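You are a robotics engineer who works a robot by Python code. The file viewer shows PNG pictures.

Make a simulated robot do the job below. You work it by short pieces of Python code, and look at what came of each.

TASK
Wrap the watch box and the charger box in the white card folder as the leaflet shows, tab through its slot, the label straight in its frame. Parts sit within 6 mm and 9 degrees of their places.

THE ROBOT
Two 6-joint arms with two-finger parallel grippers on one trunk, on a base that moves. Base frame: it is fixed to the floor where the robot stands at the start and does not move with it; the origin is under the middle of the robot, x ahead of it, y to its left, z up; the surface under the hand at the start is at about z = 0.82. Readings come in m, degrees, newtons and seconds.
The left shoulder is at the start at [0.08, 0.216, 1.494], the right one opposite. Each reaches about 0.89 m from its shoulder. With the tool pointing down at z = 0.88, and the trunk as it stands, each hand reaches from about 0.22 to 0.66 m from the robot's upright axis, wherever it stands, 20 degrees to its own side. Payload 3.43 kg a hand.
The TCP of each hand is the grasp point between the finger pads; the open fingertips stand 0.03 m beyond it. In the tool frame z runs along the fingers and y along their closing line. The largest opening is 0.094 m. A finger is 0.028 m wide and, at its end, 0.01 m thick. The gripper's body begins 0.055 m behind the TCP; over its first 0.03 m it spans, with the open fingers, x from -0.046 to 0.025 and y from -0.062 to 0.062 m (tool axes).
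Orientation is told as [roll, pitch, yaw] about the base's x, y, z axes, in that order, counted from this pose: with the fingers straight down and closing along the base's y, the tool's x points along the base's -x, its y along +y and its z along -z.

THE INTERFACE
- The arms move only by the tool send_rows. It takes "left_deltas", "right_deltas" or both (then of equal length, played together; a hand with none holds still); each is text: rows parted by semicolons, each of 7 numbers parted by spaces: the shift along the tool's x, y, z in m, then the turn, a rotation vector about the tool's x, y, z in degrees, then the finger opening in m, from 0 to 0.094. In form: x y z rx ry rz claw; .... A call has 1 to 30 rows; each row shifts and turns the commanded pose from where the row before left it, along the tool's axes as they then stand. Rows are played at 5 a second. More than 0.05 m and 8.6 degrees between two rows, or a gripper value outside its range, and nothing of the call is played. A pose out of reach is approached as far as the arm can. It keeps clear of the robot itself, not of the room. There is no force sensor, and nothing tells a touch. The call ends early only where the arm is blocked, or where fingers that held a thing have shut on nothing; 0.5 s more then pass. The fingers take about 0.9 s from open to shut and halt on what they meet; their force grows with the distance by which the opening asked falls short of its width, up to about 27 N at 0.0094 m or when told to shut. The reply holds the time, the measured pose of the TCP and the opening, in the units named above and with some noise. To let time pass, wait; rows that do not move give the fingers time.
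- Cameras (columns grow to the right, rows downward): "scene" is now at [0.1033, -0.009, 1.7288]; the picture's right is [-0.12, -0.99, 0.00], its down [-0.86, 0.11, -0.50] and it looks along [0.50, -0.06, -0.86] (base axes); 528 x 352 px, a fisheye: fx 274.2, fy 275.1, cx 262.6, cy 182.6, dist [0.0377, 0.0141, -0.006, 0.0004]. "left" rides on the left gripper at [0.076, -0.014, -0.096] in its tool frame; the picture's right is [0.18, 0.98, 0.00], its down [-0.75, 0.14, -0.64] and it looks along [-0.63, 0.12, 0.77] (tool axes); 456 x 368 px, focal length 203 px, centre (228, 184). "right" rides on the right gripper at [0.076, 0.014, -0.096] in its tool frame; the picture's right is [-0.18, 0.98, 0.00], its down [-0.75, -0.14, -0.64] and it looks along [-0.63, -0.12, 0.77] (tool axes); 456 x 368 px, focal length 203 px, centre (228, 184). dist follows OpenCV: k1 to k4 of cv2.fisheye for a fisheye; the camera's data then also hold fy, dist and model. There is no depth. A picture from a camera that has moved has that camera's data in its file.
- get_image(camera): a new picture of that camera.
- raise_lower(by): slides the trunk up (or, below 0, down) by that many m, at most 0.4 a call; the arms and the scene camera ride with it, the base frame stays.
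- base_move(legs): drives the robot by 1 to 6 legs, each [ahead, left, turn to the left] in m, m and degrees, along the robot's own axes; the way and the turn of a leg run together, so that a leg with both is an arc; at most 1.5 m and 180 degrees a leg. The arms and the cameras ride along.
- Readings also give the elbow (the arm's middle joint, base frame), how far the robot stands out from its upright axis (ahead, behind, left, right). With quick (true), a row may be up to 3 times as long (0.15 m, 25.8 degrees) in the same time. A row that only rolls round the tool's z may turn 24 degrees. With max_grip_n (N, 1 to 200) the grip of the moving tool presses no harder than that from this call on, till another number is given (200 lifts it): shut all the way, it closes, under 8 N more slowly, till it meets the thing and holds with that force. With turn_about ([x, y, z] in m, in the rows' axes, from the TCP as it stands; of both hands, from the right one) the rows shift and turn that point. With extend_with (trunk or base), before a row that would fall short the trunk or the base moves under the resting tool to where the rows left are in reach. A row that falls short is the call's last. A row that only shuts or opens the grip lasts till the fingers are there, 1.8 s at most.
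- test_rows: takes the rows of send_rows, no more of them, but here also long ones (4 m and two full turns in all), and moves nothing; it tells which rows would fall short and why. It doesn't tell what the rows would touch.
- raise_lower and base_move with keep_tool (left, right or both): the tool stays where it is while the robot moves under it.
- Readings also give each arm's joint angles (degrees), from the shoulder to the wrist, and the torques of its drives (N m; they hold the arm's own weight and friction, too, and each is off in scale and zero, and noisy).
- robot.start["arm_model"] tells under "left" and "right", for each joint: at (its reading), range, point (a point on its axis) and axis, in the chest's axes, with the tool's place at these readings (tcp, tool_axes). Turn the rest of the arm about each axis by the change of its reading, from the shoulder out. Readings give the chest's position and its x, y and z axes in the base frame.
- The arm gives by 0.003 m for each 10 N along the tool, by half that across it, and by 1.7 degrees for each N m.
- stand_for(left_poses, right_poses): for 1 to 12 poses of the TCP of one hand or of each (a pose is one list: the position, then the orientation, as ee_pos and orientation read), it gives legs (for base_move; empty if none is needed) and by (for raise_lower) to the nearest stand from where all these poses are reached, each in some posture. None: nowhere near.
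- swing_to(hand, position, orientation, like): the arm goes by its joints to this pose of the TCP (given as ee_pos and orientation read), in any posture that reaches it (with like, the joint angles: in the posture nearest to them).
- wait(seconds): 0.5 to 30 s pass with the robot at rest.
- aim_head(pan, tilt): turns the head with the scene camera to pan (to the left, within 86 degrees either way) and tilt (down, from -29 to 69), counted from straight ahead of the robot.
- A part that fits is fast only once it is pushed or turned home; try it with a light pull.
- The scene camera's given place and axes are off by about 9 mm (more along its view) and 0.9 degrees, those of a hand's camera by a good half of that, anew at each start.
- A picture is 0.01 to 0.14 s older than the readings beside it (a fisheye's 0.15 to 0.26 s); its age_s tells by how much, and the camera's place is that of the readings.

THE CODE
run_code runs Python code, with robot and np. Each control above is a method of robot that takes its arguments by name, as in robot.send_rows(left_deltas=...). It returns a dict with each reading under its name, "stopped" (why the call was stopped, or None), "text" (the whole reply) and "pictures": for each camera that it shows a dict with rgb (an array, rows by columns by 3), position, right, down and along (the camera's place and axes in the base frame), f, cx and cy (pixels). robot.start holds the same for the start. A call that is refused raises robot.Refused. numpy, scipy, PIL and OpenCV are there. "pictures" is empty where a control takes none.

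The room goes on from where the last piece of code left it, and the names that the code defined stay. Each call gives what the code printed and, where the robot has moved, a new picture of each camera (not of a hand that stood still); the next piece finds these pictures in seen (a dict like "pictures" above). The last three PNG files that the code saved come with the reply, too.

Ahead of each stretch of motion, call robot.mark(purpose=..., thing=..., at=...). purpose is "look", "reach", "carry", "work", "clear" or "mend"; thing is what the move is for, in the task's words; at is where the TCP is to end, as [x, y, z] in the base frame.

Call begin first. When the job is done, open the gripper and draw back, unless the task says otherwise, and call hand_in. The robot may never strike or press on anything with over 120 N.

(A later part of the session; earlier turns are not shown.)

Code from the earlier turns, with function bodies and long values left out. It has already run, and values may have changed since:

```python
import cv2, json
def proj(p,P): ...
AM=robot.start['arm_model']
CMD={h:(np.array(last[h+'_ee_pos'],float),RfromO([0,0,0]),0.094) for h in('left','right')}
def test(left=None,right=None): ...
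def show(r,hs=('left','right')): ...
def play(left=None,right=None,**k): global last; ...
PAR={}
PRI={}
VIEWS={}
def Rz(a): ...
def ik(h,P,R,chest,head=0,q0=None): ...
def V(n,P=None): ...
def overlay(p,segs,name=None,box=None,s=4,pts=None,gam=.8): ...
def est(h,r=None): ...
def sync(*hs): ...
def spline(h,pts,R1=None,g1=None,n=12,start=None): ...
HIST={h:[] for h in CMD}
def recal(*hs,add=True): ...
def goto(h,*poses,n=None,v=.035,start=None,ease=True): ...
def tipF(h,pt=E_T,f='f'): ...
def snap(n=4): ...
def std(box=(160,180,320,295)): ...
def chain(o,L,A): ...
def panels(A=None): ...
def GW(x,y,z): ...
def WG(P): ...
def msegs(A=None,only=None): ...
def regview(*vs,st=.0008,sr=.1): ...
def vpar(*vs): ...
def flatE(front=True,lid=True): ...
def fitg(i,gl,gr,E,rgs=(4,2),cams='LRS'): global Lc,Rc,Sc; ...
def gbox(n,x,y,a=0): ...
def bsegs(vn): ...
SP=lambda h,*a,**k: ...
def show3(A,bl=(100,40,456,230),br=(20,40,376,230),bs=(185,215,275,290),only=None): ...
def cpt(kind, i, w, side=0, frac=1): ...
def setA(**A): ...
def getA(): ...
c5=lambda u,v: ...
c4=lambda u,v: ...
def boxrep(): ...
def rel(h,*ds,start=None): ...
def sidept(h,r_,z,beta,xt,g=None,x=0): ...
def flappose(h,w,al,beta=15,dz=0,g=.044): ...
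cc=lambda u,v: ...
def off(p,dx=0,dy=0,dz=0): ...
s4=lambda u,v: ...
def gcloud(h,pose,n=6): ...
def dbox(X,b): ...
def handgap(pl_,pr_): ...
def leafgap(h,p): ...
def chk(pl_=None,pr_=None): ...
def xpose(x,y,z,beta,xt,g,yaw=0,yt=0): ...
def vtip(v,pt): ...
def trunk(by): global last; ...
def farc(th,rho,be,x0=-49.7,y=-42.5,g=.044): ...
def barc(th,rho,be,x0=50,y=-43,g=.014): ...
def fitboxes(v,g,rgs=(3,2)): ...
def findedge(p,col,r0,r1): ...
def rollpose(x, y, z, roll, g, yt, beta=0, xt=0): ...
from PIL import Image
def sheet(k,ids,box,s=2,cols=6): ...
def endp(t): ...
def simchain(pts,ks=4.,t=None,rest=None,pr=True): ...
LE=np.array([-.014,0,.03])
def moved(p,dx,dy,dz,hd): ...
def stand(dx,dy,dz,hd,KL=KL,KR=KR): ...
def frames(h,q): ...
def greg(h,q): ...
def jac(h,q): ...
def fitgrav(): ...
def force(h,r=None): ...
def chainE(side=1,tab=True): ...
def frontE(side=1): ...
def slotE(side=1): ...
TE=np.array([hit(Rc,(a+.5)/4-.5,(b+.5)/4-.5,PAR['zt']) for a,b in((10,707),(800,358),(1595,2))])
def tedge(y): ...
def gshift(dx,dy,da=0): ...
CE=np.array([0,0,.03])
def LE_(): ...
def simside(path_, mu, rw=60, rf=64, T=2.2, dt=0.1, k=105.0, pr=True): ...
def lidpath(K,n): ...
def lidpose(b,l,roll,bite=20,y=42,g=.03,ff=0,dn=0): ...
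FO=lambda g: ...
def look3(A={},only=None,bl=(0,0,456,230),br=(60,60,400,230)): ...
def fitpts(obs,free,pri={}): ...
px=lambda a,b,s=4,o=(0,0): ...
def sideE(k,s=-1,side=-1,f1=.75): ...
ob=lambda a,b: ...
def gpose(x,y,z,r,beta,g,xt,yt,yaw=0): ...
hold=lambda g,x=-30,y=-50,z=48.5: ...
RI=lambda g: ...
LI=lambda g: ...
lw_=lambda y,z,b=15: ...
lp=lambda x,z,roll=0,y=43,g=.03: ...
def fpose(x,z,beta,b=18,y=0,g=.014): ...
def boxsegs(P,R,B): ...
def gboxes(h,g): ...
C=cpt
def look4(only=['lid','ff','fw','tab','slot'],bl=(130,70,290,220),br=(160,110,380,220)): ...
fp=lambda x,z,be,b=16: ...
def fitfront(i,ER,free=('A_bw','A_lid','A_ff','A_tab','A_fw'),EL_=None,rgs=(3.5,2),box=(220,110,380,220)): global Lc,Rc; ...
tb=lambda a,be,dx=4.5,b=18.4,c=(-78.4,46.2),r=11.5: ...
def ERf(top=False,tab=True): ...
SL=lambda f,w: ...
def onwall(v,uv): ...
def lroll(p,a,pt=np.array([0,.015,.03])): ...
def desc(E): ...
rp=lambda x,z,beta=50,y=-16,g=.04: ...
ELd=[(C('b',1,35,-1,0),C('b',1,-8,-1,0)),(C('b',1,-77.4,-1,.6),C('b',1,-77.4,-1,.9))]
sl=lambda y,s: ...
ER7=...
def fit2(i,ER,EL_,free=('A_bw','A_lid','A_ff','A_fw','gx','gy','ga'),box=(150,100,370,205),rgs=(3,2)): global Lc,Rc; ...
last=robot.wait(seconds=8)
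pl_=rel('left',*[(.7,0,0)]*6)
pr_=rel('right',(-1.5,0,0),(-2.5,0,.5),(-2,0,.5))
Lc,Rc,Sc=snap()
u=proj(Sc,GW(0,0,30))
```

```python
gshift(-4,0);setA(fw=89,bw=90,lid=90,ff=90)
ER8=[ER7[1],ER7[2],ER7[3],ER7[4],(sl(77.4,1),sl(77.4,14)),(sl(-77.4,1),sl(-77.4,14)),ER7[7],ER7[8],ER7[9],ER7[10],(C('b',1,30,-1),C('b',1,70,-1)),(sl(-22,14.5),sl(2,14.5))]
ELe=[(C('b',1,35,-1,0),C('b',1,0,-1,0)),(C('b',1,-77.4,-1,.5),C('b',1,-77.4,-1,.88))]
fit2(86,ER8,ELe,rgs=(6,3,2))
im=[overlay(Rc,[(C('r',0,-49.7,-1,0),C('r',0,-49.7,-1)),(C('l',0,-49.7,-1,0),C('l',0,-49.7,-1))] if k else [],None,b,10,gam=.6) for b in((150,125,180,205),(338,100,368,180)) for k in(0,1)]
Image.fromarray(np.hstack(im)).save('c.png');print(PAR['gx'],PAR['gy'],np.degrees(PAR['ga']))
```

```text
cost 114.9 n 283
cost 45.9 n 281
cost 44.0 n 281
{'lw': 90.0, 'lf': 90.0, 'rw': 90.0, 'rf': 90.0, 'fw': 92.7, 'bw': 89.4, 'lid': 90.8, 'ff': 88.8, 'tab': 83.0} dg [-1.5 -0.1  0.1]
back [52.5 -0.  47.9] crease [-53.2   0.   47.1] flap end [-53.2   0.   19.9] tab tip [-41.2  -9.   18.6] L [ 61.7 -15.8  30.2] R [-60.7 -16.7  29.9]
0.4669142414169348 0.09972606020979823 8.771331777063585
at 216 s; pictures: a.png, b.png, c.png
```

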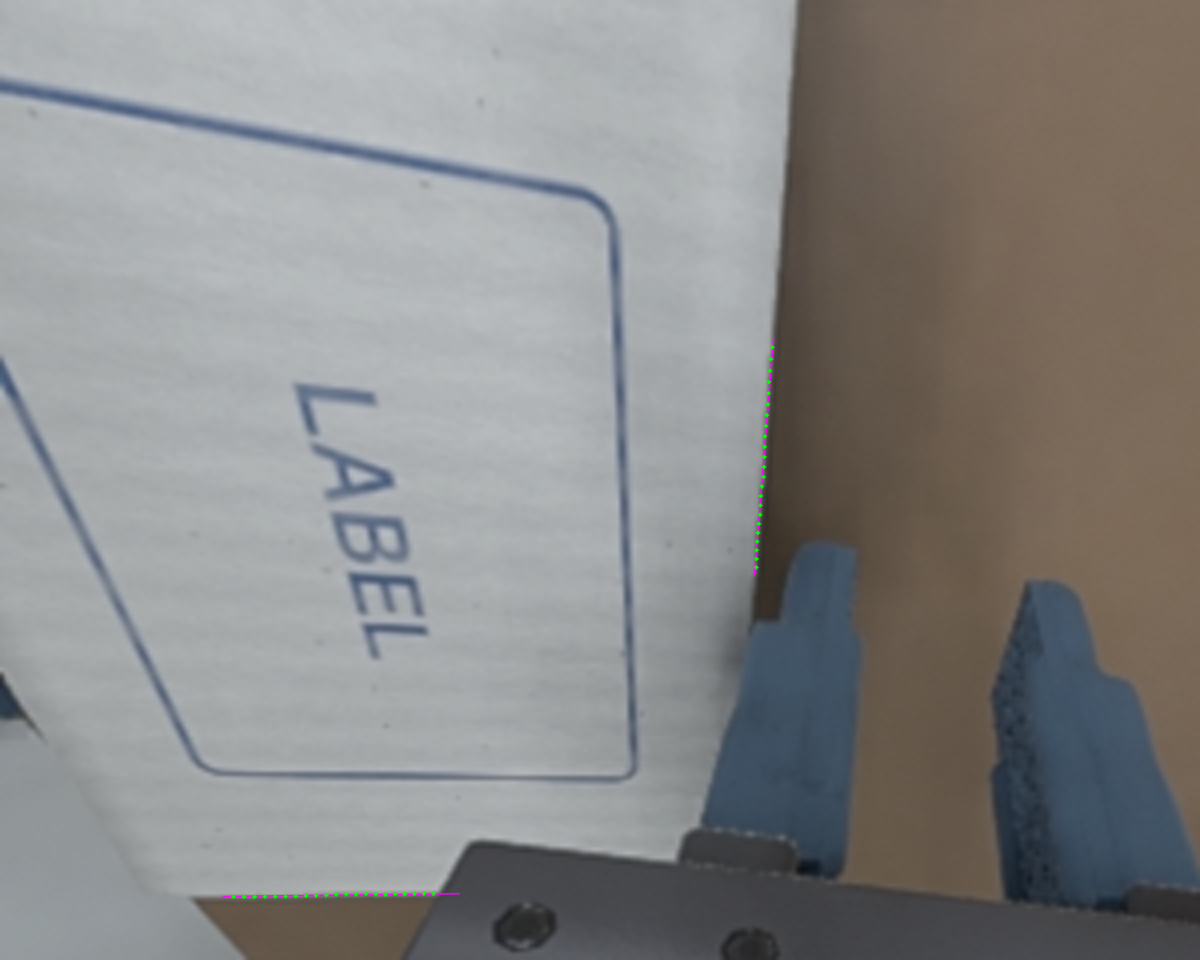

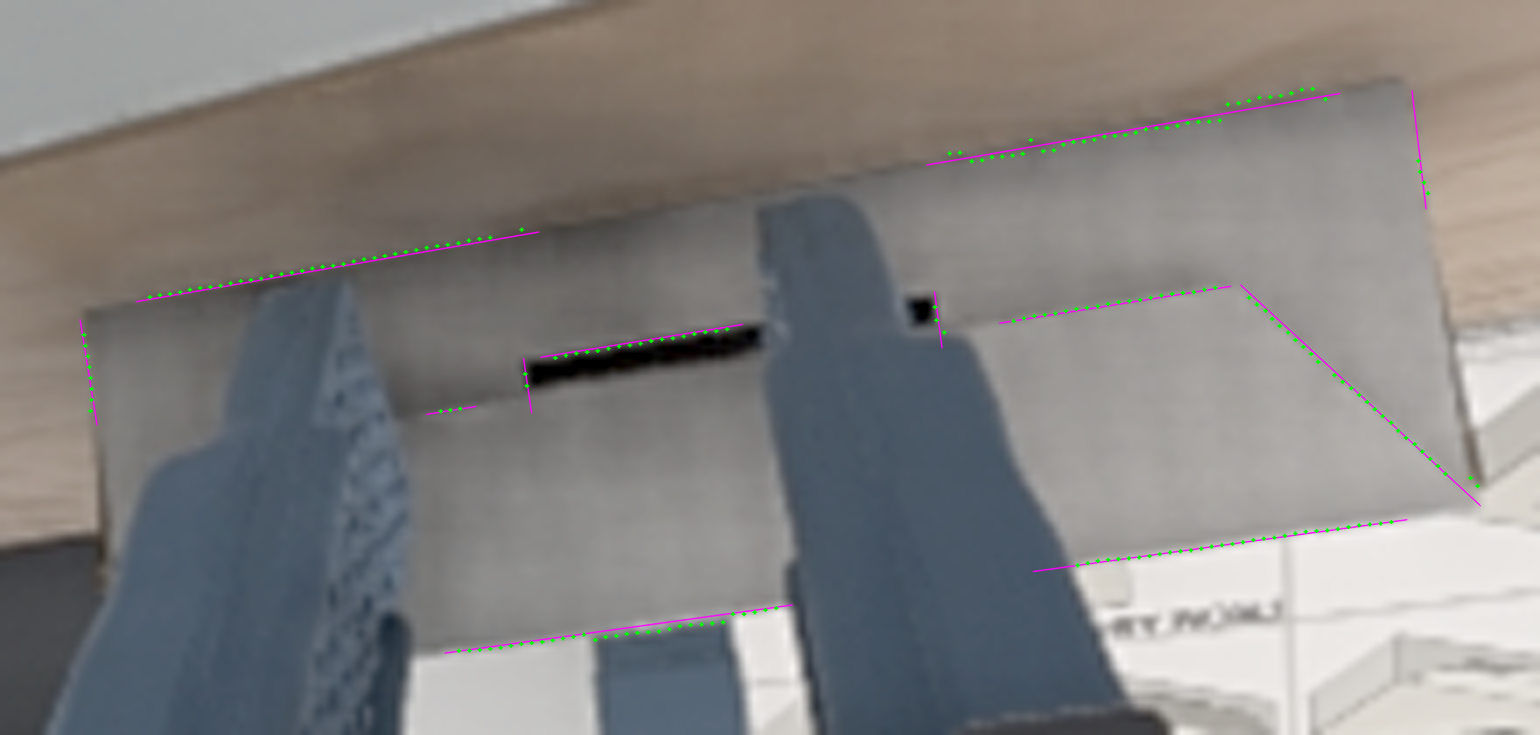

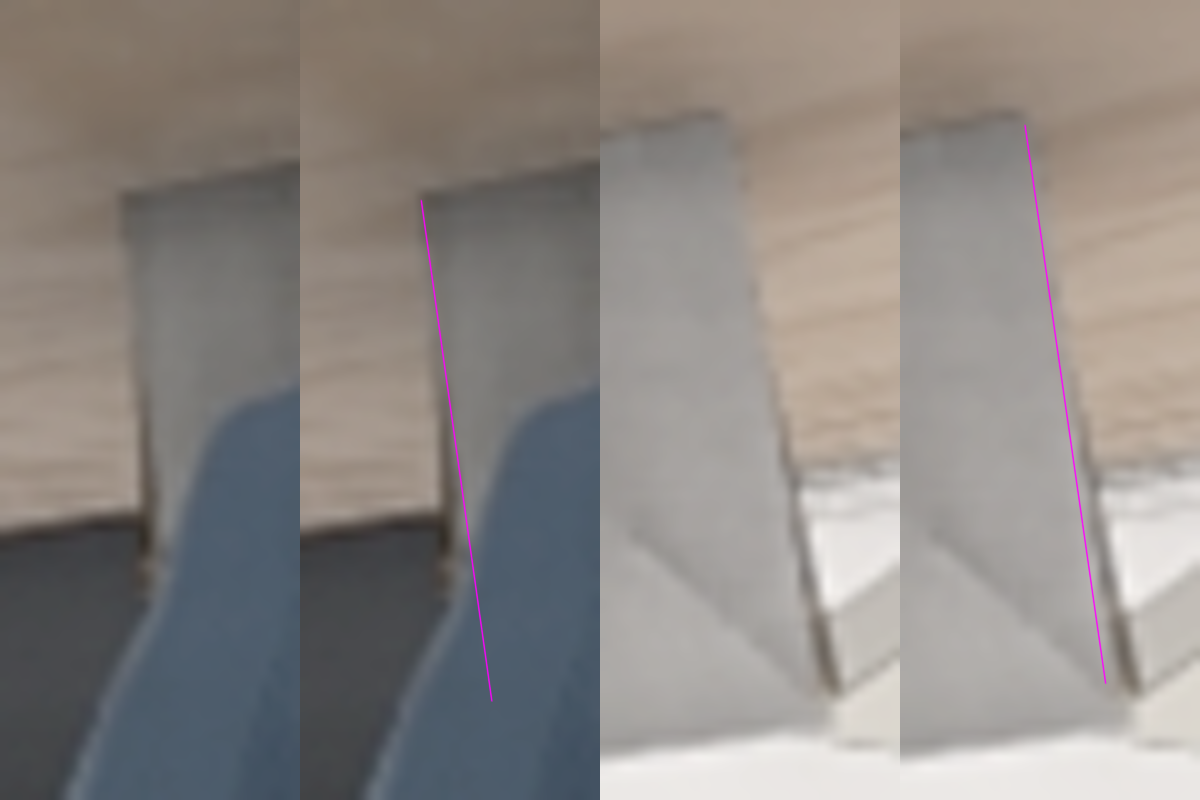

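```python
cen=np.array([.708,-.080,.894]);cand=[]
for n in VIEWS:
    try: v=V(n)
    except Exception as e: continue
    d=(cen-v['position'])@v['along']
    if d<.02: continue
    u=proj(v,cen);H_,W_=v['rgb'].shape[:2]
    if 10<u[0]<W_-10 and 10<u[1]<H_-10 and (n[0]=='S' or u[1]<205 or u[0]>405 or u[0]<65): cand.append((n,round(float(v['f']/d/1000),2),u.round().tolist()))
print(sorted([c for c in cand if c[0][0]!='S'],key=lambda c:-c[1]))
best=sorted([c for c in cand if c[0][0]!='S'],key=lambda c:-c[1])[:12]
def crop(v,u,r,s):
    im=cv2.getRectSubPix(v['rgb'].astype(np.float32),(2*r,2*r),(float(round(u[0]))-.5,float(round(u[1]))-.5));return cv2.resize((255*(im/255).clip(0,1)**.7).astype(np.uint8),None,fx=s,fy=s,interpolation=cv2.INTER_CUBIC)
ims=[cv2.putText(crop(V(n),u,60,3),n,(5,20),0,.7,(255,255,0),2) for n,_,u in best]
ims+=[ims[0]*0]*(12-len(ims))
Image.fromarray(np.vstack([np.hstack(ims[i:i+4]) for i in(0,4,8)])).save('a.png')
```

```text
[('L45', 0.98, [70.0, 111.0]), ('R12', 0.9, [437.0, 321.0]), ('R13', 0.8, [413.0, 285.0]), ('R11', 0.78, [408.0, 276.0]), ('L47', 0.76, [102.0, 112.0]), ('L48', 0.76, [104.0, 109.0]), ('L8', 0.65, [113.0, 202.0]), ('R0', 0.62, [372.0, 154.0]), ('L46', 0.62, [115.0, 172.0]), ('R74', 0.46, [186.0, 191.0]), ('R75', 0.46, [186.0, 191.0]), ('R70', 0.44, [170.0, 198.0]), ('R71', 0.44, [165.0, 194.0]), ('R72', 0.44, [165.0, 194.0]), ('R73', 0.44, [189.0, 192.0]), ('R67', 0.43, [174.0, 205.0]), ('R69', 0.43, [176.0, 202.0]), ('R76', 0.43, [161.0, 202.0])]
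at 216 s; pictures: a.png
```

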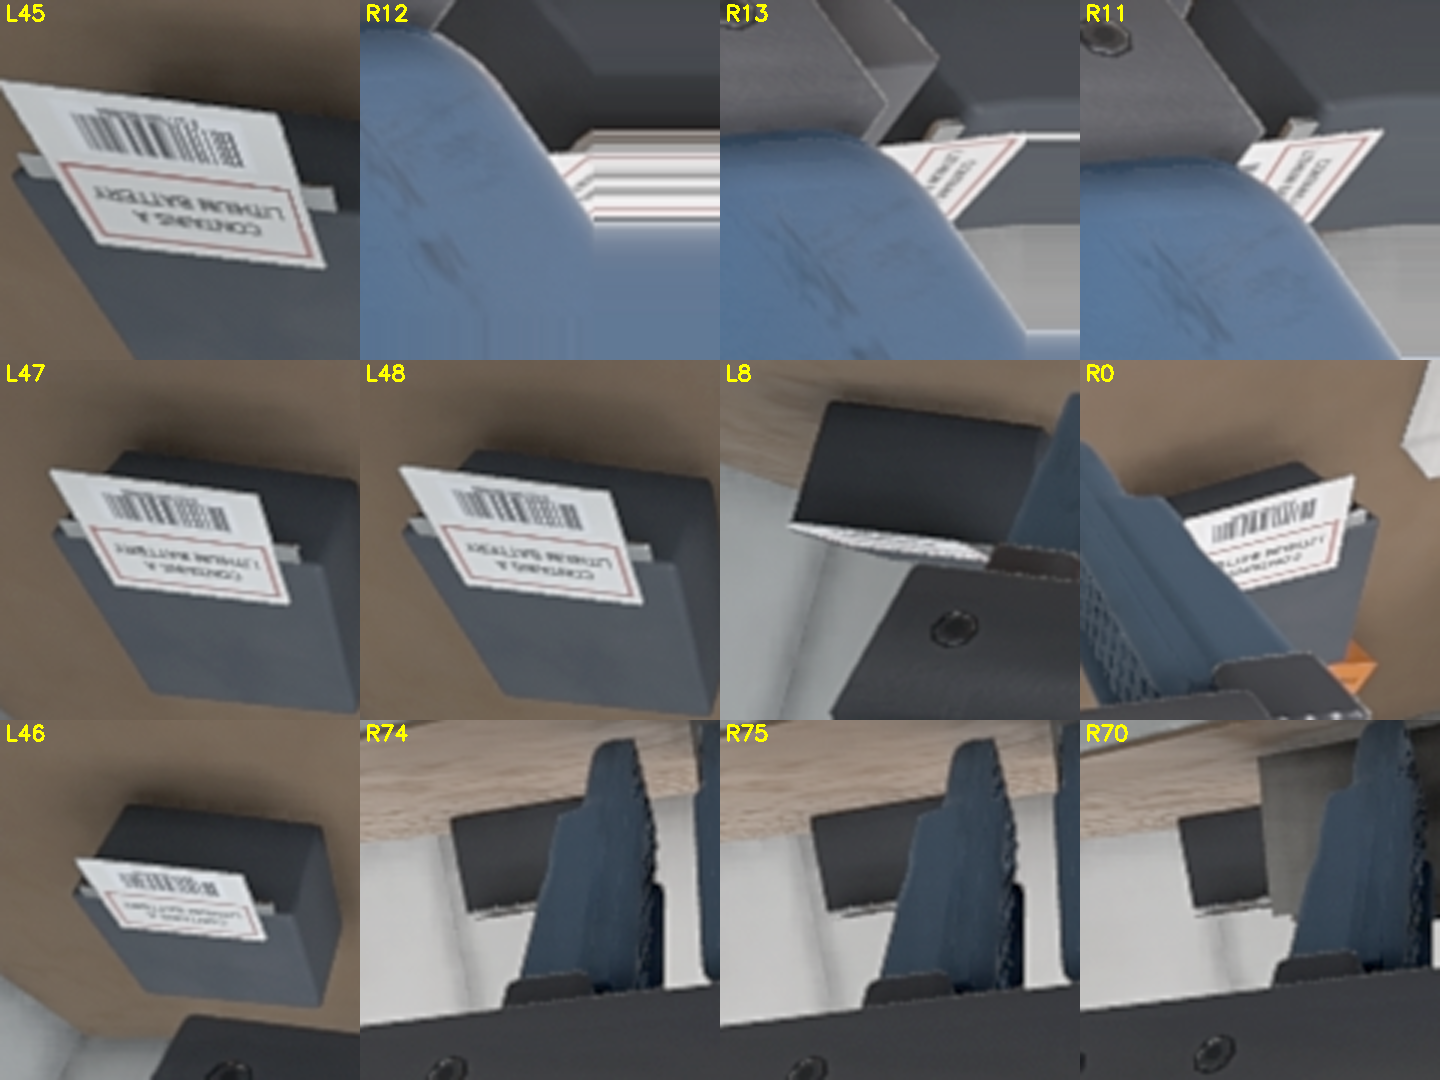

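```python
for k,v,s in(('Bx',.708,.02),('By',-.080,.02),('Bz',.894,.02),('Ba',np.radians(10),.2),('Bl',.056,.02),('Bw',.080,.02),('Bp',0,.1)): PAR[k]=v;PRI[k]=(v,s)
def lab(a,b): return lambda P:np.array([P['Bx'],P['By'],P['Bz']])+Rz(P['Ba'])@np.array([a*P['Bl']/2,b*P['Bw']/2,a*P['Bl']/2*P['Bp']])
cs=[(-1,-1),(-1,1),(1,1),(1,-1)];LABE=[(lab(*cs[i]),lab(*cs[(i+1)%4])) for i in range(4)]
obs=[]
for n,o,ps in[('L45',(0,0),[(0,80),(276,114),(326,268),(99,241)]),('L47',(0,360),[(50,470),(257,495),(290,604),(115,586)]),('L46',(0,720),[(77,857),(243,876),(267,941),(121,928)])]:
    u=[c[2] for c in cand if c[0]==n][0]
    for c,p in zip(cs,ps): obs.append((V(n),lab(*c),px(p[0]-o[0],p[1]-o[1],3,(u[0]-60,u[1]-60))))
for c,p in(((-1,1),(1354,475)),((1,1),(1342,568))): obs.append((V('R0'),lab(*c),px(p[0]-1080,p[1]-360,3,(372-60,154-60))))
obs.append((V('R11'),lab(1,-1),px(1383-1080,130,3,(408-60,276-60))));obs.append((V('L8'),lab(-1,-1),px(789-720,525-360,3,(113-60,202-60))))
try:
    fitpts(obs[:-2]+obs[-1:],['Bx','By','Bz','Ba','Bl','Bw','Bp'])
except Exception as e: print(e)
print({k:round(PAR[k],4) for k in['Bx','By','Bz','Ba','Bl','Bw','Bp']},np.degrees(PAR['Ba']))
ims=[]
for n in['L45','L47','L46','R0','R11','L8','R74','S86']:
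    v=V(n);u=proj(v,cen).round().astype(int);u=np.clip(u,60,np.array(v['rgb'].shape[1::-1])-60);ims.append(overlay(v,LABE,None,(u[0]-60,u[1]-60,u[0]+60,u[1]+60),3))
Image.fromarray(np.vstack([np.hstack(ims[i:i+4]) for i in(0,4)])).save('a.png')
```

```text
[ 0.  -0.2  0.6 -0.2 -0.3 -0.3 -0.4  0.7  0.2 -0.   0.  -0.1 -0.1  0.1  0.2 -0.3  0.3  1.2 -0.2  0.5 -0.3  0.6  0.6  0.3  0.5 -0.3 -1.  -1.  -0.7
 -0.7] {'lw': 90.0, 'lf': 90.0, 'rw': 90.0, 'rf': 90.0, 'fw': 92.7, 'bw': 89.4, 'lid': 90.8, 'ff': 88.8, 'tab': 83.0}
{'Bx': np.float64(0.7084), 'By': np.float64(-0.0798), 'Bz': np.float64(0.8954), 'Ba': np.float64(0.1614), 'Bl': np.float64(0.0557), 'Bw': np.float64(0.0803), 'Bp': np.float64(0.0322)} 9.249222755347171
at 216 s; pictures: a.png
```

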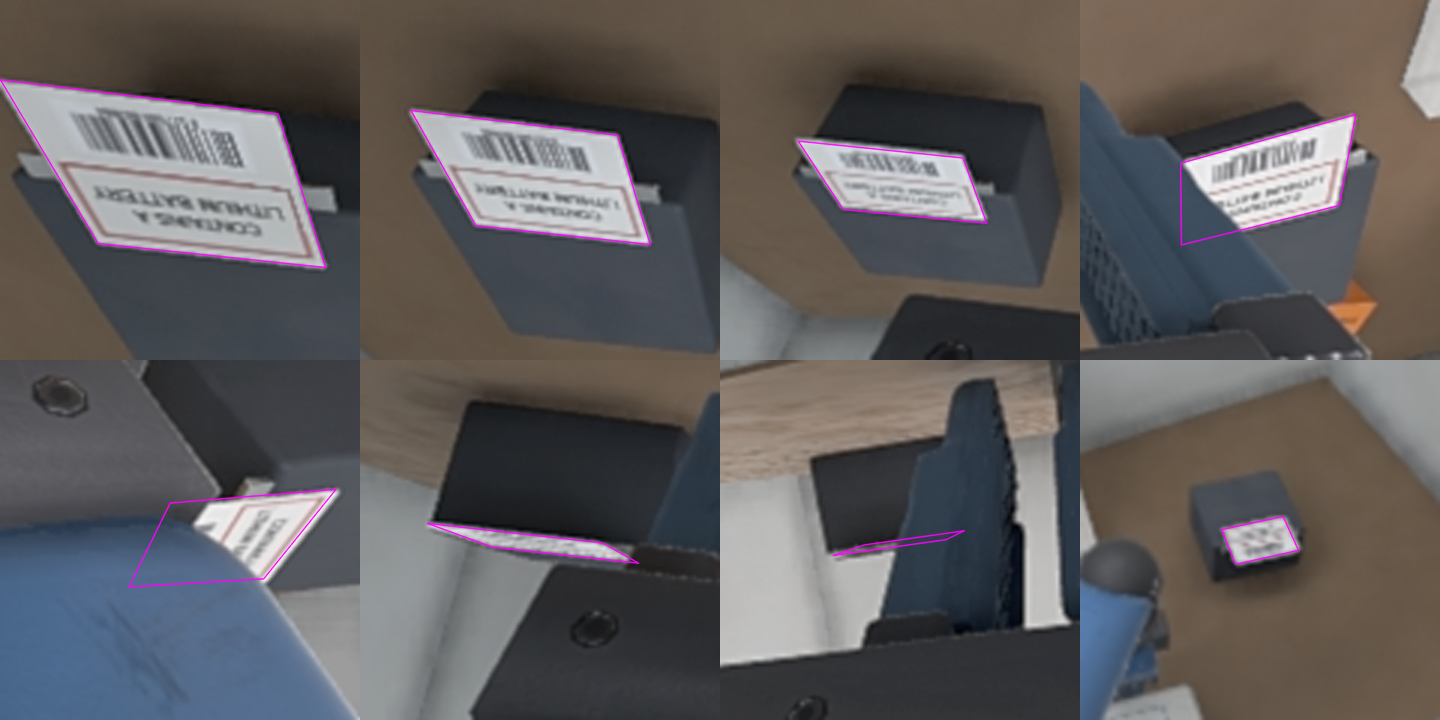

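```python
def hR(yaw,pitch,s):
    # s=+1: camera to the left; s=-1: camera to the right
    z=Rz(yaw)@[np.cos(np.radians(pitch)),0,-np.sin(np.radians(pitch))];x=Rz(yaw)@[0,s,0];return np.array([x,np.cross(z,x),z]).T
def pick(ov,s,g=.02,dz=0,pitch=0):
    R=hR(PAR['Ba'],pitch,s);tip=lab(-1,0)(PAR)+Rz(PAR['Ba'])@[ov/1000,0,dz/1000];return (tip-R@CE,R,g)
def lay(x,y,z,pitch,s,g=0,yaw=0):
    R=hR(PAR['ga']+np.radians(yaw),pitch,s);return (GW(x,y,z)-R@CE,R,g)
ch=np.array(last['chest position']);print(AM['right']['range'],last['right_joint angles'],tedge(0))
for s in(1,-1):
  for dx,dz in((0,0),(0,-.08),(0,-.14),(0,-.2)):
    print('s',s,dx,dz)
    for k,p in(('pre',pick(-40,s)),('pick',pick(13,s)),('lay',lay(-15,0,60,17,s)),('out',lay(-45,0,70,17,s))):
        print('  ',k,*ik('right',p[0],p[1],ch+[dx,0,dz],0,[10,20,0,60,0,30,90*s]),*ik('right',p[0],p[1],ch+[dx,0,dz],0,[-40,-10,0,90,-80,-30,90+90*s]))
```

```text
[[-107.0, 107.0], [-66.0, 124.0], [0.0, 0.0], [2.0, 147.0], [-164.0, 164.0], [-115.0, 115.0], [-172.0, 172.0]] [-42.4, -14.7, 0.0, 96.1, -37.6, -42.9, 52.1] -111.01033353583017
s 1 0 0
   pre [  0.4  14.    0.   44.2 -17.8  33.  105.1] 0.0 [  0.4  14.    0.   44.2 -17.8  33.  105.1] 0.0
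   pick [ -0.9  32.5   0.   12.5 -11.8  44.7  98.3] 3.77 [ -0.9  32.5   0.   12.5 -11.8  44.7  98.3] 3.77
   lay [-44.2  -9.5   0.   83.5  96.8  34.    3.6] 0.0 [-43.2 -10.1   0.   86.9 -73.  -33.  172. ] 11.33
   out [-48.3 -13.8   0.   89.2  99.1  38.    2.1] 0.0 [-47.1 -14.2   0.   92.2 -72.3 -37.1 172. ] 11.08
s 1 0 -0.08
   pre [  0.4   5.5   0.   72.1 -38.3  15.6 127.3] 0.0 [  0.4   5.5   0.   72.1 -38.3  15.6 127.3] 0.0
   pick [ -0.8  15.2   0.   59.2 -28.8  17.7 117.6] 0.0 [ -0.8  15.2   0.   59.2 -28.8  17.7 117.6] 0.0
   lay [-44.2 -12.9   0.  101.4 -63.8 -38.1 159.8] 0.0 [-44.2 -12.9   0.  101.4 -63.8 -38.1 159.8] 0.0
   out [-48.2 -16.9   0.  106.5 -64.7 -42.3 161. ] 0.0 [-48.2 -16.9   0.  106.5 -64.7 -42.3 161. ] 0.0
s 1 0 -0.14
   pre [  0.3   3.2   0.   85.7 -82.1   9.7 172. ] 0.92 [  0.3   3.2   0.   85.7 -82.1   9.7 172. ] 0.92
   pick [ -0.8  12.    0.   74.9 -69.6   9.  159.4] 0.0 [ -0.8  12.    0.   74.9 -69.6   9.  159.4] 0.0
   lay [-44.2 -13.4   0.  112.6 -53.3 -43.8 145.8] 0.0 [-44.2 -13.4   0.  112.6 -53.3 -43.8 145.8] 0.0
   out [-48.2 -17.1   0.  117.5 -55.3 -47.6 147.8] 0.0 [-48.2 -17.1   0.  117.5 -55.3 -47.6 147.8] 0.0
s 1 0 -0.2
   pre [  0.3   2.8   0.   97.2  44.2 -13.8  46.6] 0.0 [ -0.2   3.    0.   91.9 -81.7   8.4 172. ] 19.6
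   pick [ -0.8  11.2   0.   86.7  47.2 -11.5  43.4] 0.0 [ -1.2  11.6   0.   82.2 -81.8   7.6 172. ] 15.54
   lay [-44.2 -12.    0.  122.3 -45.5 -51.  134.4] 0.0 [-44.2 -12.    0.  122.3 -45.5 -51.  134.4] 0.0
   out [-48.2 -15.5   0.  127.1 -48.2 -54.6 136.5] 0.0 [-48.2 -15.5   0.  127.1 -48.2 -54.6 136.5] 0.0
s -1 0 0
   pre [  0.3  14.    0.   44.2 -17.8  33.  -74.9] 0.0 [  -6.3   11.1    0.    51.8 -164.   -24.8   75.5] 31.84
   pick [ -0.9  32.5   0.   12.5 -11.8  44.7 -81.7] 3.75 [  -6.8   22.6    0.    35.3 -164.   -28.9   76.1] 34.48
   lay [ -44.4   -9.4    0.    82.2   92.9   34.  -172. ] 4.37 [-44.2  -9.5   0.   83.5 -83.2 -34.    3.6] 0.0
   out [ -48.5  -13.6    0.    87.3   94.    38.  -172. ] 6.51 [-48.3 -13.8   0.   89.2 -80.9 -38.    2.1] 0.0
s -1 0 -0.08
   pre [  0.4   5.5   0.   72.1 -38.3  15.6 -52.7] 0.0 [  0.4   5.5   0.   72.1 -38.3  15.6 -52.7] 0.0
   pick [ -0.8  15.2   0.   59.2 -28.8  17.7 -62.4] 0.0 [ -0.8  15.2   0.   59.2 -28.8  17.7 -62.4] 0.0
   lay [-44.2 -12.9   0.  101.4 -63.8 -38.2 -20.2] 0.0 [-44.2 -12.9   0.  101.4 -63.8 -38.2 -20.2] 0.0
   out [-48.3 -16.9   0.  106.5 -64.7 -42.3 -19. ] 0.0 [-48.3 -16.9   0.  106.5 -64.7 -42.3 -19. ] 0.0
s -1 0 -0.14
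   pre [  0.4   3.2   0.   86.  -85.3   9.6  -4.8] 0.0 [  0.4   3.2   0.   86.  -85.3   9.6  -4.8] 0.0
   pick [ -0.8  12.    0.   74.9 -69.6   9.  -20.6] 0.0 [ -0.8  12.    0.   74.9 -69.6   9.  -20.6] 0.0
   lay [-44.2 -13.4   0.  112.6 -53.3 -43.8 -34.2] 0.0 [-44.2 -13.4   0.  112.6 -53.3 -43.8 -34.2] 0.0
   out [-48.3 -17.1   0.  117.5 -55.3 -47.6 -32.2] 0.0 [-48.3 -17.1   0.  117.5 -55.3 -47.6 -32.2] 0.0
s -1 0 -0.2
   pre [   0.3    2.8    0.    97.2   44.2  -13.8 -133.4] 0.0 [   0.3    2.8    0.    97.2 -135.9   13.9   46.7] 0.0
   pick [  -0.8   11.2    0.    86.7   47.1  -11.5 -136.5] 0.0 [  -0.8   11.2    0.    86.7 -133.    11.5   43.5] 0.0
   lay [-44.2 -12.    0.  122.3 -45.5 -51.  -45.6] 0.0 [-44.2 -12.    0.  122.3 -45.5 -51.  -45.6] 0.0
   out [-48.2 -15.5   0.  127.1 -48.2 -54.6 -43.5] 0.0 [-48.2 -15.5   0.  127.1 -48.2 -54.6 -43.5] 0.0
at 216 s; pictures: none, as the robot has not moved
```

```python
print(np.round(AM['right']['point'],3).tolist(),np.round(AM['right']['tcp'],3)); print(np.round(TE,3).tolist())
for dz in(-.2,-.23,-.26):
    print(dz)
    for k,p in(('pre',pick(-40,-1)),('pick',pick(13,-1)),('lay',lay(-15,0,60,17,-1)),('out',lay(-45,0,75,25,-1))):
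        print('  ',k,*ik('right',p[0],p[1],ch+[0,0,dz],0,[-20,0,0,100,0,-30,-90]))
    for roll,beta in((10,0),(20,0),(30,0),(10,20),(15,20),(10,30)):
        p=rollpose(22,0,50,roll,.03,-25,beta);print('   L',roll,beta,*ik('left',p[0],p[1],ch+[0,0,dz]),handgap(p,lay(-15,0,60,17,-1)))
```

```text
[[0.08, -0.216, 0.102], [0.08, -0.216, 0.0], [0.126, -0.222, -0.098], [0.268, -0.242, -0.31], [0.375, -0.257, -0.303], [0.57, -0.285, -0.214], [0.57, -0.285, -0.284]] [ 0.57  -0.285 -0.419]
[[0.436, -0.147, 0.82], [0.373, 0.038, 0.82], [0.344, 0.121, 0.82]]
-0.2
   pre [   0.3    2.8    0.    97.2   44.2  -13.8 -133.4] 0.0
   pick [  -0.8   11.2    0.    86.7   47.1  -11.5 -136.5] 0.0
   lay [-44.2 -12.    0.  122.3 -45.5 -51.  -45.6] 0.0
   out [-46.6 -12.    0.  130.9 -37.8 -65.  -53.7] 0.0
   L 10 0 [ -25.2   27.2    0.   100.5   -6.6 -115.   -59.7] 15.62 25
   L 20 0 [ -27.9   24.5    0.   106.   -12.9 -113.7  -60.2] 0.0 20
   L 30 0 [ -31.1   19.3    0.   111.6  -19.5 -106.2  -59.7] 0.0 15
   L 10 20 [ -16.3   23.3    0.   106.4   15.  -111.5  -59. ] 0.0 25
   L 15 20 [ -17.3   20.8    0.   110.    12.2 -108.4  -60.4] 0.0 23
   L 10 30 [ -11.6   20.3    0.   107.6   25.7 -106.   -60.2] 0.0 25
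-0.23
   pre [   0.3    3.3    0.   102.    32.6  -18.  -121.3] 0.0
   pick [  -0.8   11.5    0.    91.6   33.   -15.6 -122. ] 0.0
   lay [-44.2 -10.6   0.  126.6 -42.5 -55.2 -50.6] 0.0
   out [-46.6  -9.7   0.  134.7 -36.2 -70.  -57.7] 0.0
   L 10 0 [ -25.3   27.7    0.   104.    -7.1 -115.   -60.2] 29.55 25
   L 20 0 [ -28.1   25.8    0.   108.8  -13.6 -115.   -61.3] 9.56 20
   L 30 0 [ -31.1   22.2    0.   113.7  -20.1 -110.8  -61.5] 0.0 15
   L 10 20 [ -16.2   25.6    0.   108.6   15.6 -115.   -57.7] 2.92 25
   L 15 20 [ -17.3   23.7    0.   112.    12.6 -113.   -59.3] 0.0 23
   L 10 30 [ -11.6   23.     0.   109.8   26.4 -110.4  -58. ] 0.0 25
-0.26
   pre [   0.3    4.2    0.   106.4   25.6  -22.7 -113.9] 0.0
   pick [  -0.8   12.3    0.    96.    25.2  -20.1 -113.8] 0.0
   lay [-44.2  -8.6   0.  130.6 -40.  -59.7 -55.3] 0.0
   out [-46.6  -6.7   0.  138.2 -35.1 -75.2 -61.7] 0.0
   L 10 0 [ -25.5   28.5    0.   107.1   -7.8 -115.   -60.8] 42.97 25
   L 20 0 [ -28.4   26.7    0.   111.7  -14.6 -115.   -62.3] 22.5 20
   L 30 0 [ -31.2   25.3    0.   115.3  -20.8 -115.   -63.2] 0.64 15
   L 10 20 [ -15.9   26.5    0.   111.5   16.7 -115.   -56.5] 15.79 25
   L 15 20 [ -17.2   25.6    0.   114.2   13.2 -115.   -58.3] 7.39 23
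   L 10 30 [ -11.6   25.9    0.   111.5   27.2 -114.5  -55.7] 0.0 25
at 216 s; pictures: none, as the robot has not moved
```

```python
def clear_(h,p):
    X=gcloud(h,p);G=(X-GW(0,0,0))@Rz(PAR['ga'])*1000
    d=np.linalg.norm(np.clip(np.abs(G-[0,0,24])-[55,81,25],0,None),axis=1).min()
    on=G[:,0]>tedge(G[:,1])-10
    return round(d),round(G[on,2].min()) if on.any() else 99
Rm=hR(PAR['Ba'],35,-1);mid=(np.array([.51,-.113,.935]),Rm,.02)
P0=CMD['right'][0]
pr_=spline('right',[P0+[-.012,-.012,.02],P0+[.005,-.09,.055],np.array([.44,-.095,.93]),mid[0]],Rm,.02,n=16)
Lw=lp(50,72,25,0)
pl_=spline('left',[lp(68,48,13,-12)[0],lp(64,66,19,-6)[0],Lw[0]],Lw[1],.03,n=8)
print([clear_('right',p) for p in pr_]);print([clear_('left',p) for p in pl_])
q=last['right_joint angles']
for p in pr_[::3]: q,e=ik('right',p[0],p[1],ch,0,q);print(q,e)
for dz in(-.05,-.1,-.2): q,e=ik('right',mid[0],Rm,ch+[0,0,dz],0,q);print(q,e,*ik('left',Lw[0],Lw[1],ch+[0,0,dz]))
test(pl_,pr_);chk(pl_,pr_)
```

```text
[(10, 16), (15, 22), (21, 30), (29, 38), (34, 45), (35, 52), (35, 58), (44, 63), (62, 67), (81, 70), (96, 73), (106, 75), (111, 77), (114, 78), (117, 80), (120, 81)]
[(6, 34), (10, 39), (13, 47), (16, 58), (19, 66), (22, 70), (23, 72), (23, 72)]
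[-42.7 -15.8   0.   98.2 -37.7 -44.1  47.2] 0.0
[-40.6 -20.2   0.  105.8 -35.7 -45.2  27.6] 0.0
[-23.7 -23.7   0.  111.7 -19.9 -38.7 -13.7] 0.0
[ -4.5 -19.9   0.  110.8   4.8 -37.8 -64.4] 0.0
[  1.7 -12.6   0.  105.4  13.1 -39.8 -91.7] 0.0
[   2.5   -7.4    0.   100.6   15.2  -39.8 -108.6] 0.0
[   2.5   -7.3    0.   109.4   12.9  -48.5 -105.5] 0.0 [-27.3  17.3   0.   91.1 -14.4 -87.8 -56. ] 0.0
[   2.5   -5.9    0.   117.2   11.5  -57.4 -103.1] 0.0 [-27.3  19.5   0.   97.2 -14.5 -95.8 -58. ] 0.0
[  2.5   1.1   0.  129.5   9.9 -76.3 -99.2] 0.0 [ -27.3   26.8    0.   105.5  -15.5 -111.   -62.2] 0.0
every row is in reach
hand gap [110, 110, 111, 110, 107, 105, 108, 110, 117, 123, 127, 130, 131, 132, 130, 129]
leaflet [174, 173, 174, 179, 187, 195, 200, 204, 204, 204, 204, 204, 204, 204, 204, 204]
lowest [[34, 39, 47, 58, 66, 70, 72, 72, 72, 72, 72, 72, 72, 72, 72, 72], [16, 22, 30, 38, 45, 52, 58, 63, 67, 70, 73, 75, 77, 78, 80, 81]]
at 216 s; pictures: scene
```

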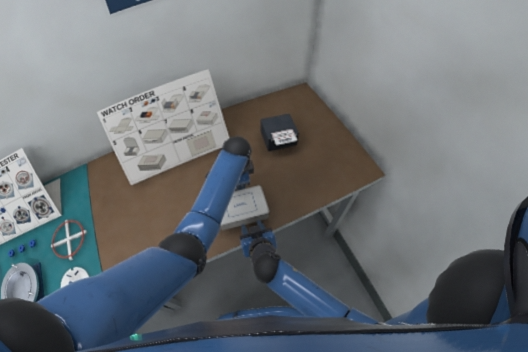

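```python
Rm=hR(PAR['Ba'],22,-1);mid=(np.array([.52,-.112,.92]),Rm,.02)
pr_=spline('right',[P0+[-.011,-.014,.018],P0+[.006,-.09,.046],np.array([.445,-.09,.918]),mid[0]],Rm,.02,n=16)
print([clear_('right',p) for p in pr_]);print(ik('right',mid[0],Rm,ch,0,[2,-7,0,100,15,-30,-100]))
robot.mark(purpose='reach',thing='label',at=pick(13,-1)[0].tolist())
r=play(pl_,pr_)
Lc,Rc,Sc=snap()
overlay(Lc,[],'a.png',None,3);overlay(Rc,[],'b.png',None,3);
```

```text
[(10, 15), (15, 21), (20, 28), (27, 35), (30, 41), (29, 46), (28, 51), (40, 55), (61, 58), (78, 61), (87, 63), (89, 65), (93, 66), (98, 68), (102, 68), (104, 69)]
(array([   3.1,   -7.9,    0. ,   91. ,   37.2,  -19.2, -130.3]), 0.0)
left [0.5253 0.1081 0.9303] [ 24.6  -0.1 -81.2] gap 0.0303 | err mm [-0.9 -0.8  0.1] deg [-0.16  0.38  0.03]
   q [-27.2  16.3   0.   83.6 -14.5 -79.9 -53.7] tq [ 0.36 14.43  0.26  7.62 -0.4   0.52 -0.05]
right [ 0.5216 -0.112   0.9178] [-68.2   0.   99.2] gap 0.0198 | err mm [ 1.6  0.  -2.2] deg [ 0.03 -0.2  -0.05]
   q [   3.    -7.6    0.    90.5   37.9  -19.  -131.1] tq [ 0.35  7.29 -0.74  8.03  0.22  1.01 -0.12]
t 219.7 stopped None chest [-0.0445  0.0895  1.4357]
views 87
at 220 s; pictures: scene, right, left, a.png, b.png
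```

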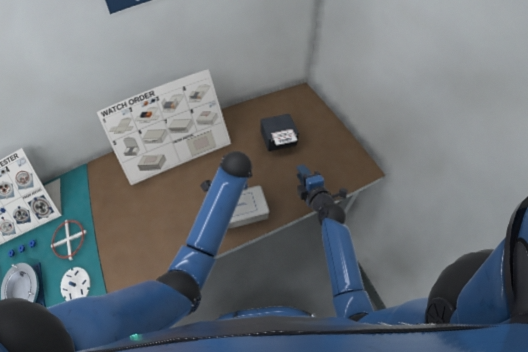

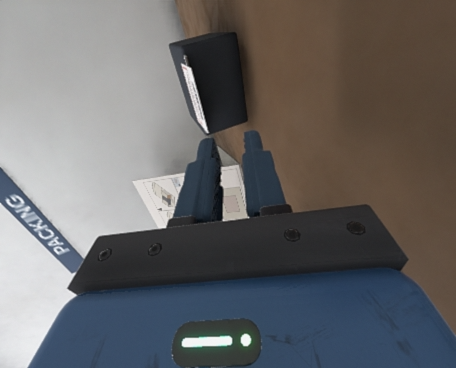

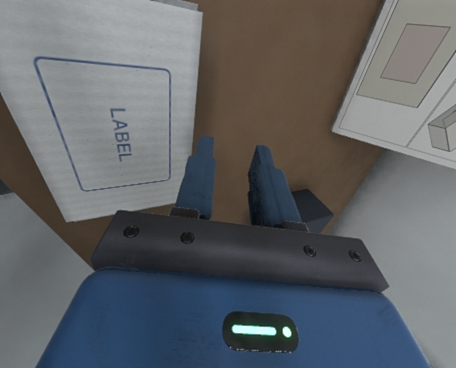

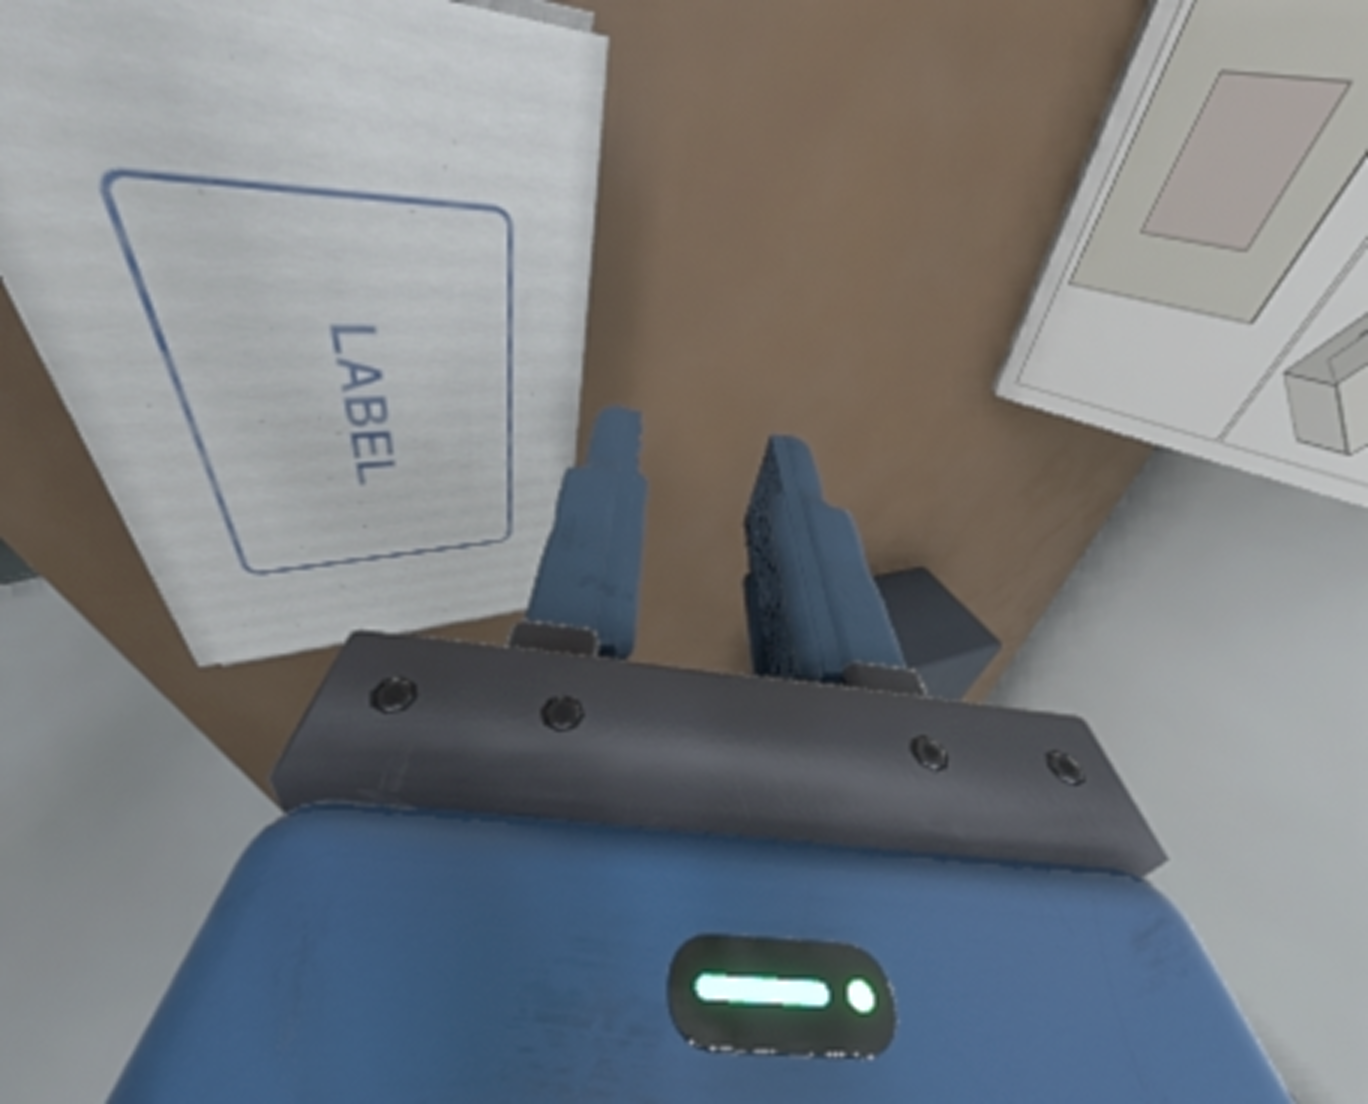

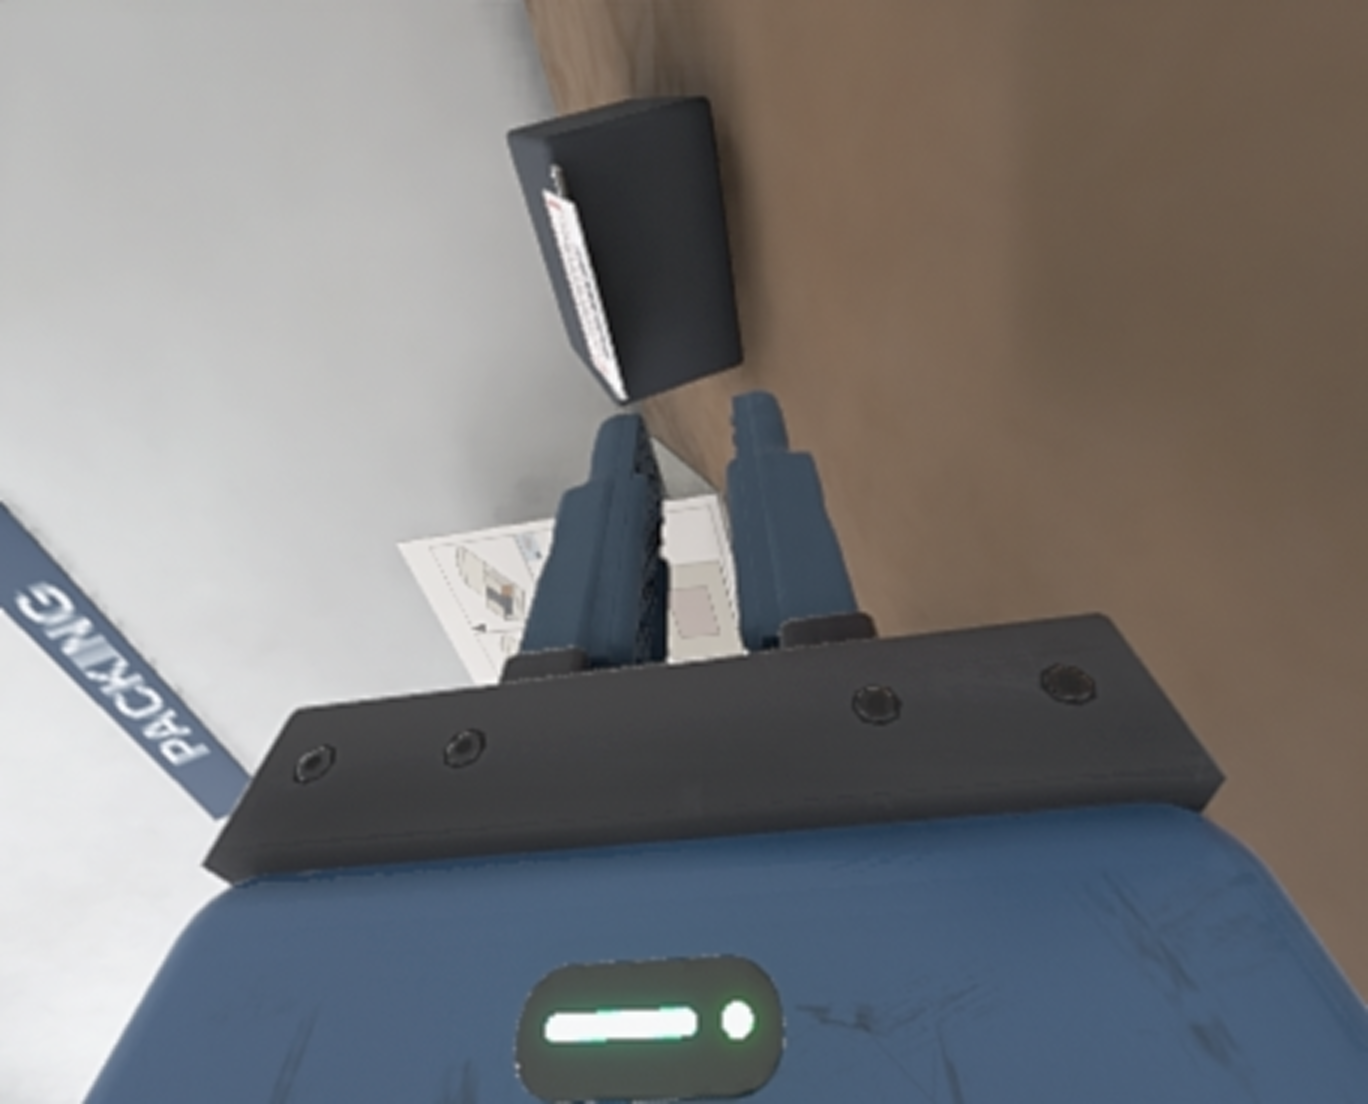

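```python
robot.mark(purpose='reach',thing='label',at=pick(13,-1)[0].tolist())
b4={h:est(h) for h in CMD}
last=r=robot.raise_lower(by=-.2,keep_tool='both');print(r['stopped']);show(r)
for h in CMD: print(h,((est(h)[0]-b4[h][0])*1000).round(1),((est(h)[0]-CMD[h][0])*1000).round(1))
ch=np.array(last['chest position'])
```

```text
None
left [0.5253 0.1092 0.9312] [ 24.8  -0.1 -81.2] gap 0.0303 | err mm [-0.9  0.3  1. ] deg [-0.13  0.18  0.03]
   q [ -27.2   27.     0.   105.6  -15.4 -111.5  -62.1] tq [ 0.47 15.63  0.34  6.1  -0.27  0.67  0.  ]
right [ 0.5213 -0.1119  0.9181] [-68.2   0.   99.2] gap 0.0198 | err mm [ 1.3  0.1 -1.9] deg [ 0.03 -0.2  -0.05]
   q [   2.9   -5.1    0.   124.7   14.5  -52.8 -103.6] tq [ 0.65  8.15 -0.66  7.3   0.36  1.37 -0.11]
t 223.2 stopped None chest [-0.0449  0.0904  1.2342]
left [0.1 0.6 0.3] [-0.5 -0.4  0.4]
right [-0.5  0.6 -0.1] [ 1.1 -0.2 -1.3]
at 223 s; pictures: scene
```

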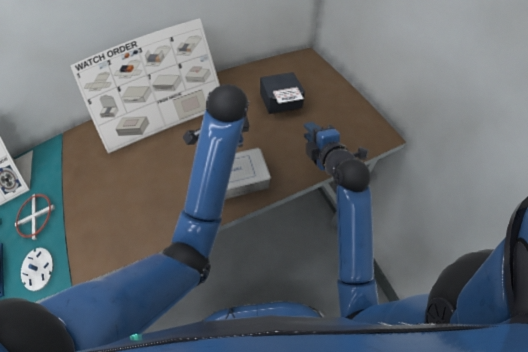

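```python
sync('left','right');HIST['left']=[];HIST['right']=[]
pp=pick(-6,-1,.02)
pr_=spline('right',[np.array([.56,-.105,.904]),pick(-35,-1)[0]],pp[1],.02,n=5);pr_+=goto('right',pp,n=3,start=pr_[-1])
print([clear_('right',p) for p in pr_]);test(None,pr_)
r=play(None,pr_);recal('right')
Lc,Rc,Sc=snap()
overlay(Rc,[],'a.png',(150,20,330,200),6);overlay(Rc,LABE,'b.png',(150,20,330,200),6)
u=proj(Sc,cen).astype(int);overlay(Sc,LABE,'c.png',(u[0]-50,u[1]-40,u[0]+60,u[1]+70),8);
```

```text
[(99, 58), (94, 45), (91, 32), (89, 24), (89, 19), (89, 19), (89, 19), (89, 19)]
every row is in reach
right [ 0.6456 -0.0897  0.8937] [-89.9   0.1  99.3] gap 0.0198 | err mm [ 0.2  0.4 -0.8] deg [-0.11  0.08  0.05]
   q [  -0.5    8.3    0.    90.5   45.7  -12.7 -135.1] tq [ 0.64 13.48 -0.8   8.17  0.12  0.99 -0.11]
t 225.2 stopped None chest [-0.0448  0.0904  1.2343]
right recal [ 0.  -0.4 -1.5] [-0.13  0.09  0.05] act-cmd mm [[-0.0, -0.0, -0.0]]
views 88
at 225 s; pictures: scene, right, a.png, b.png, c.png
```

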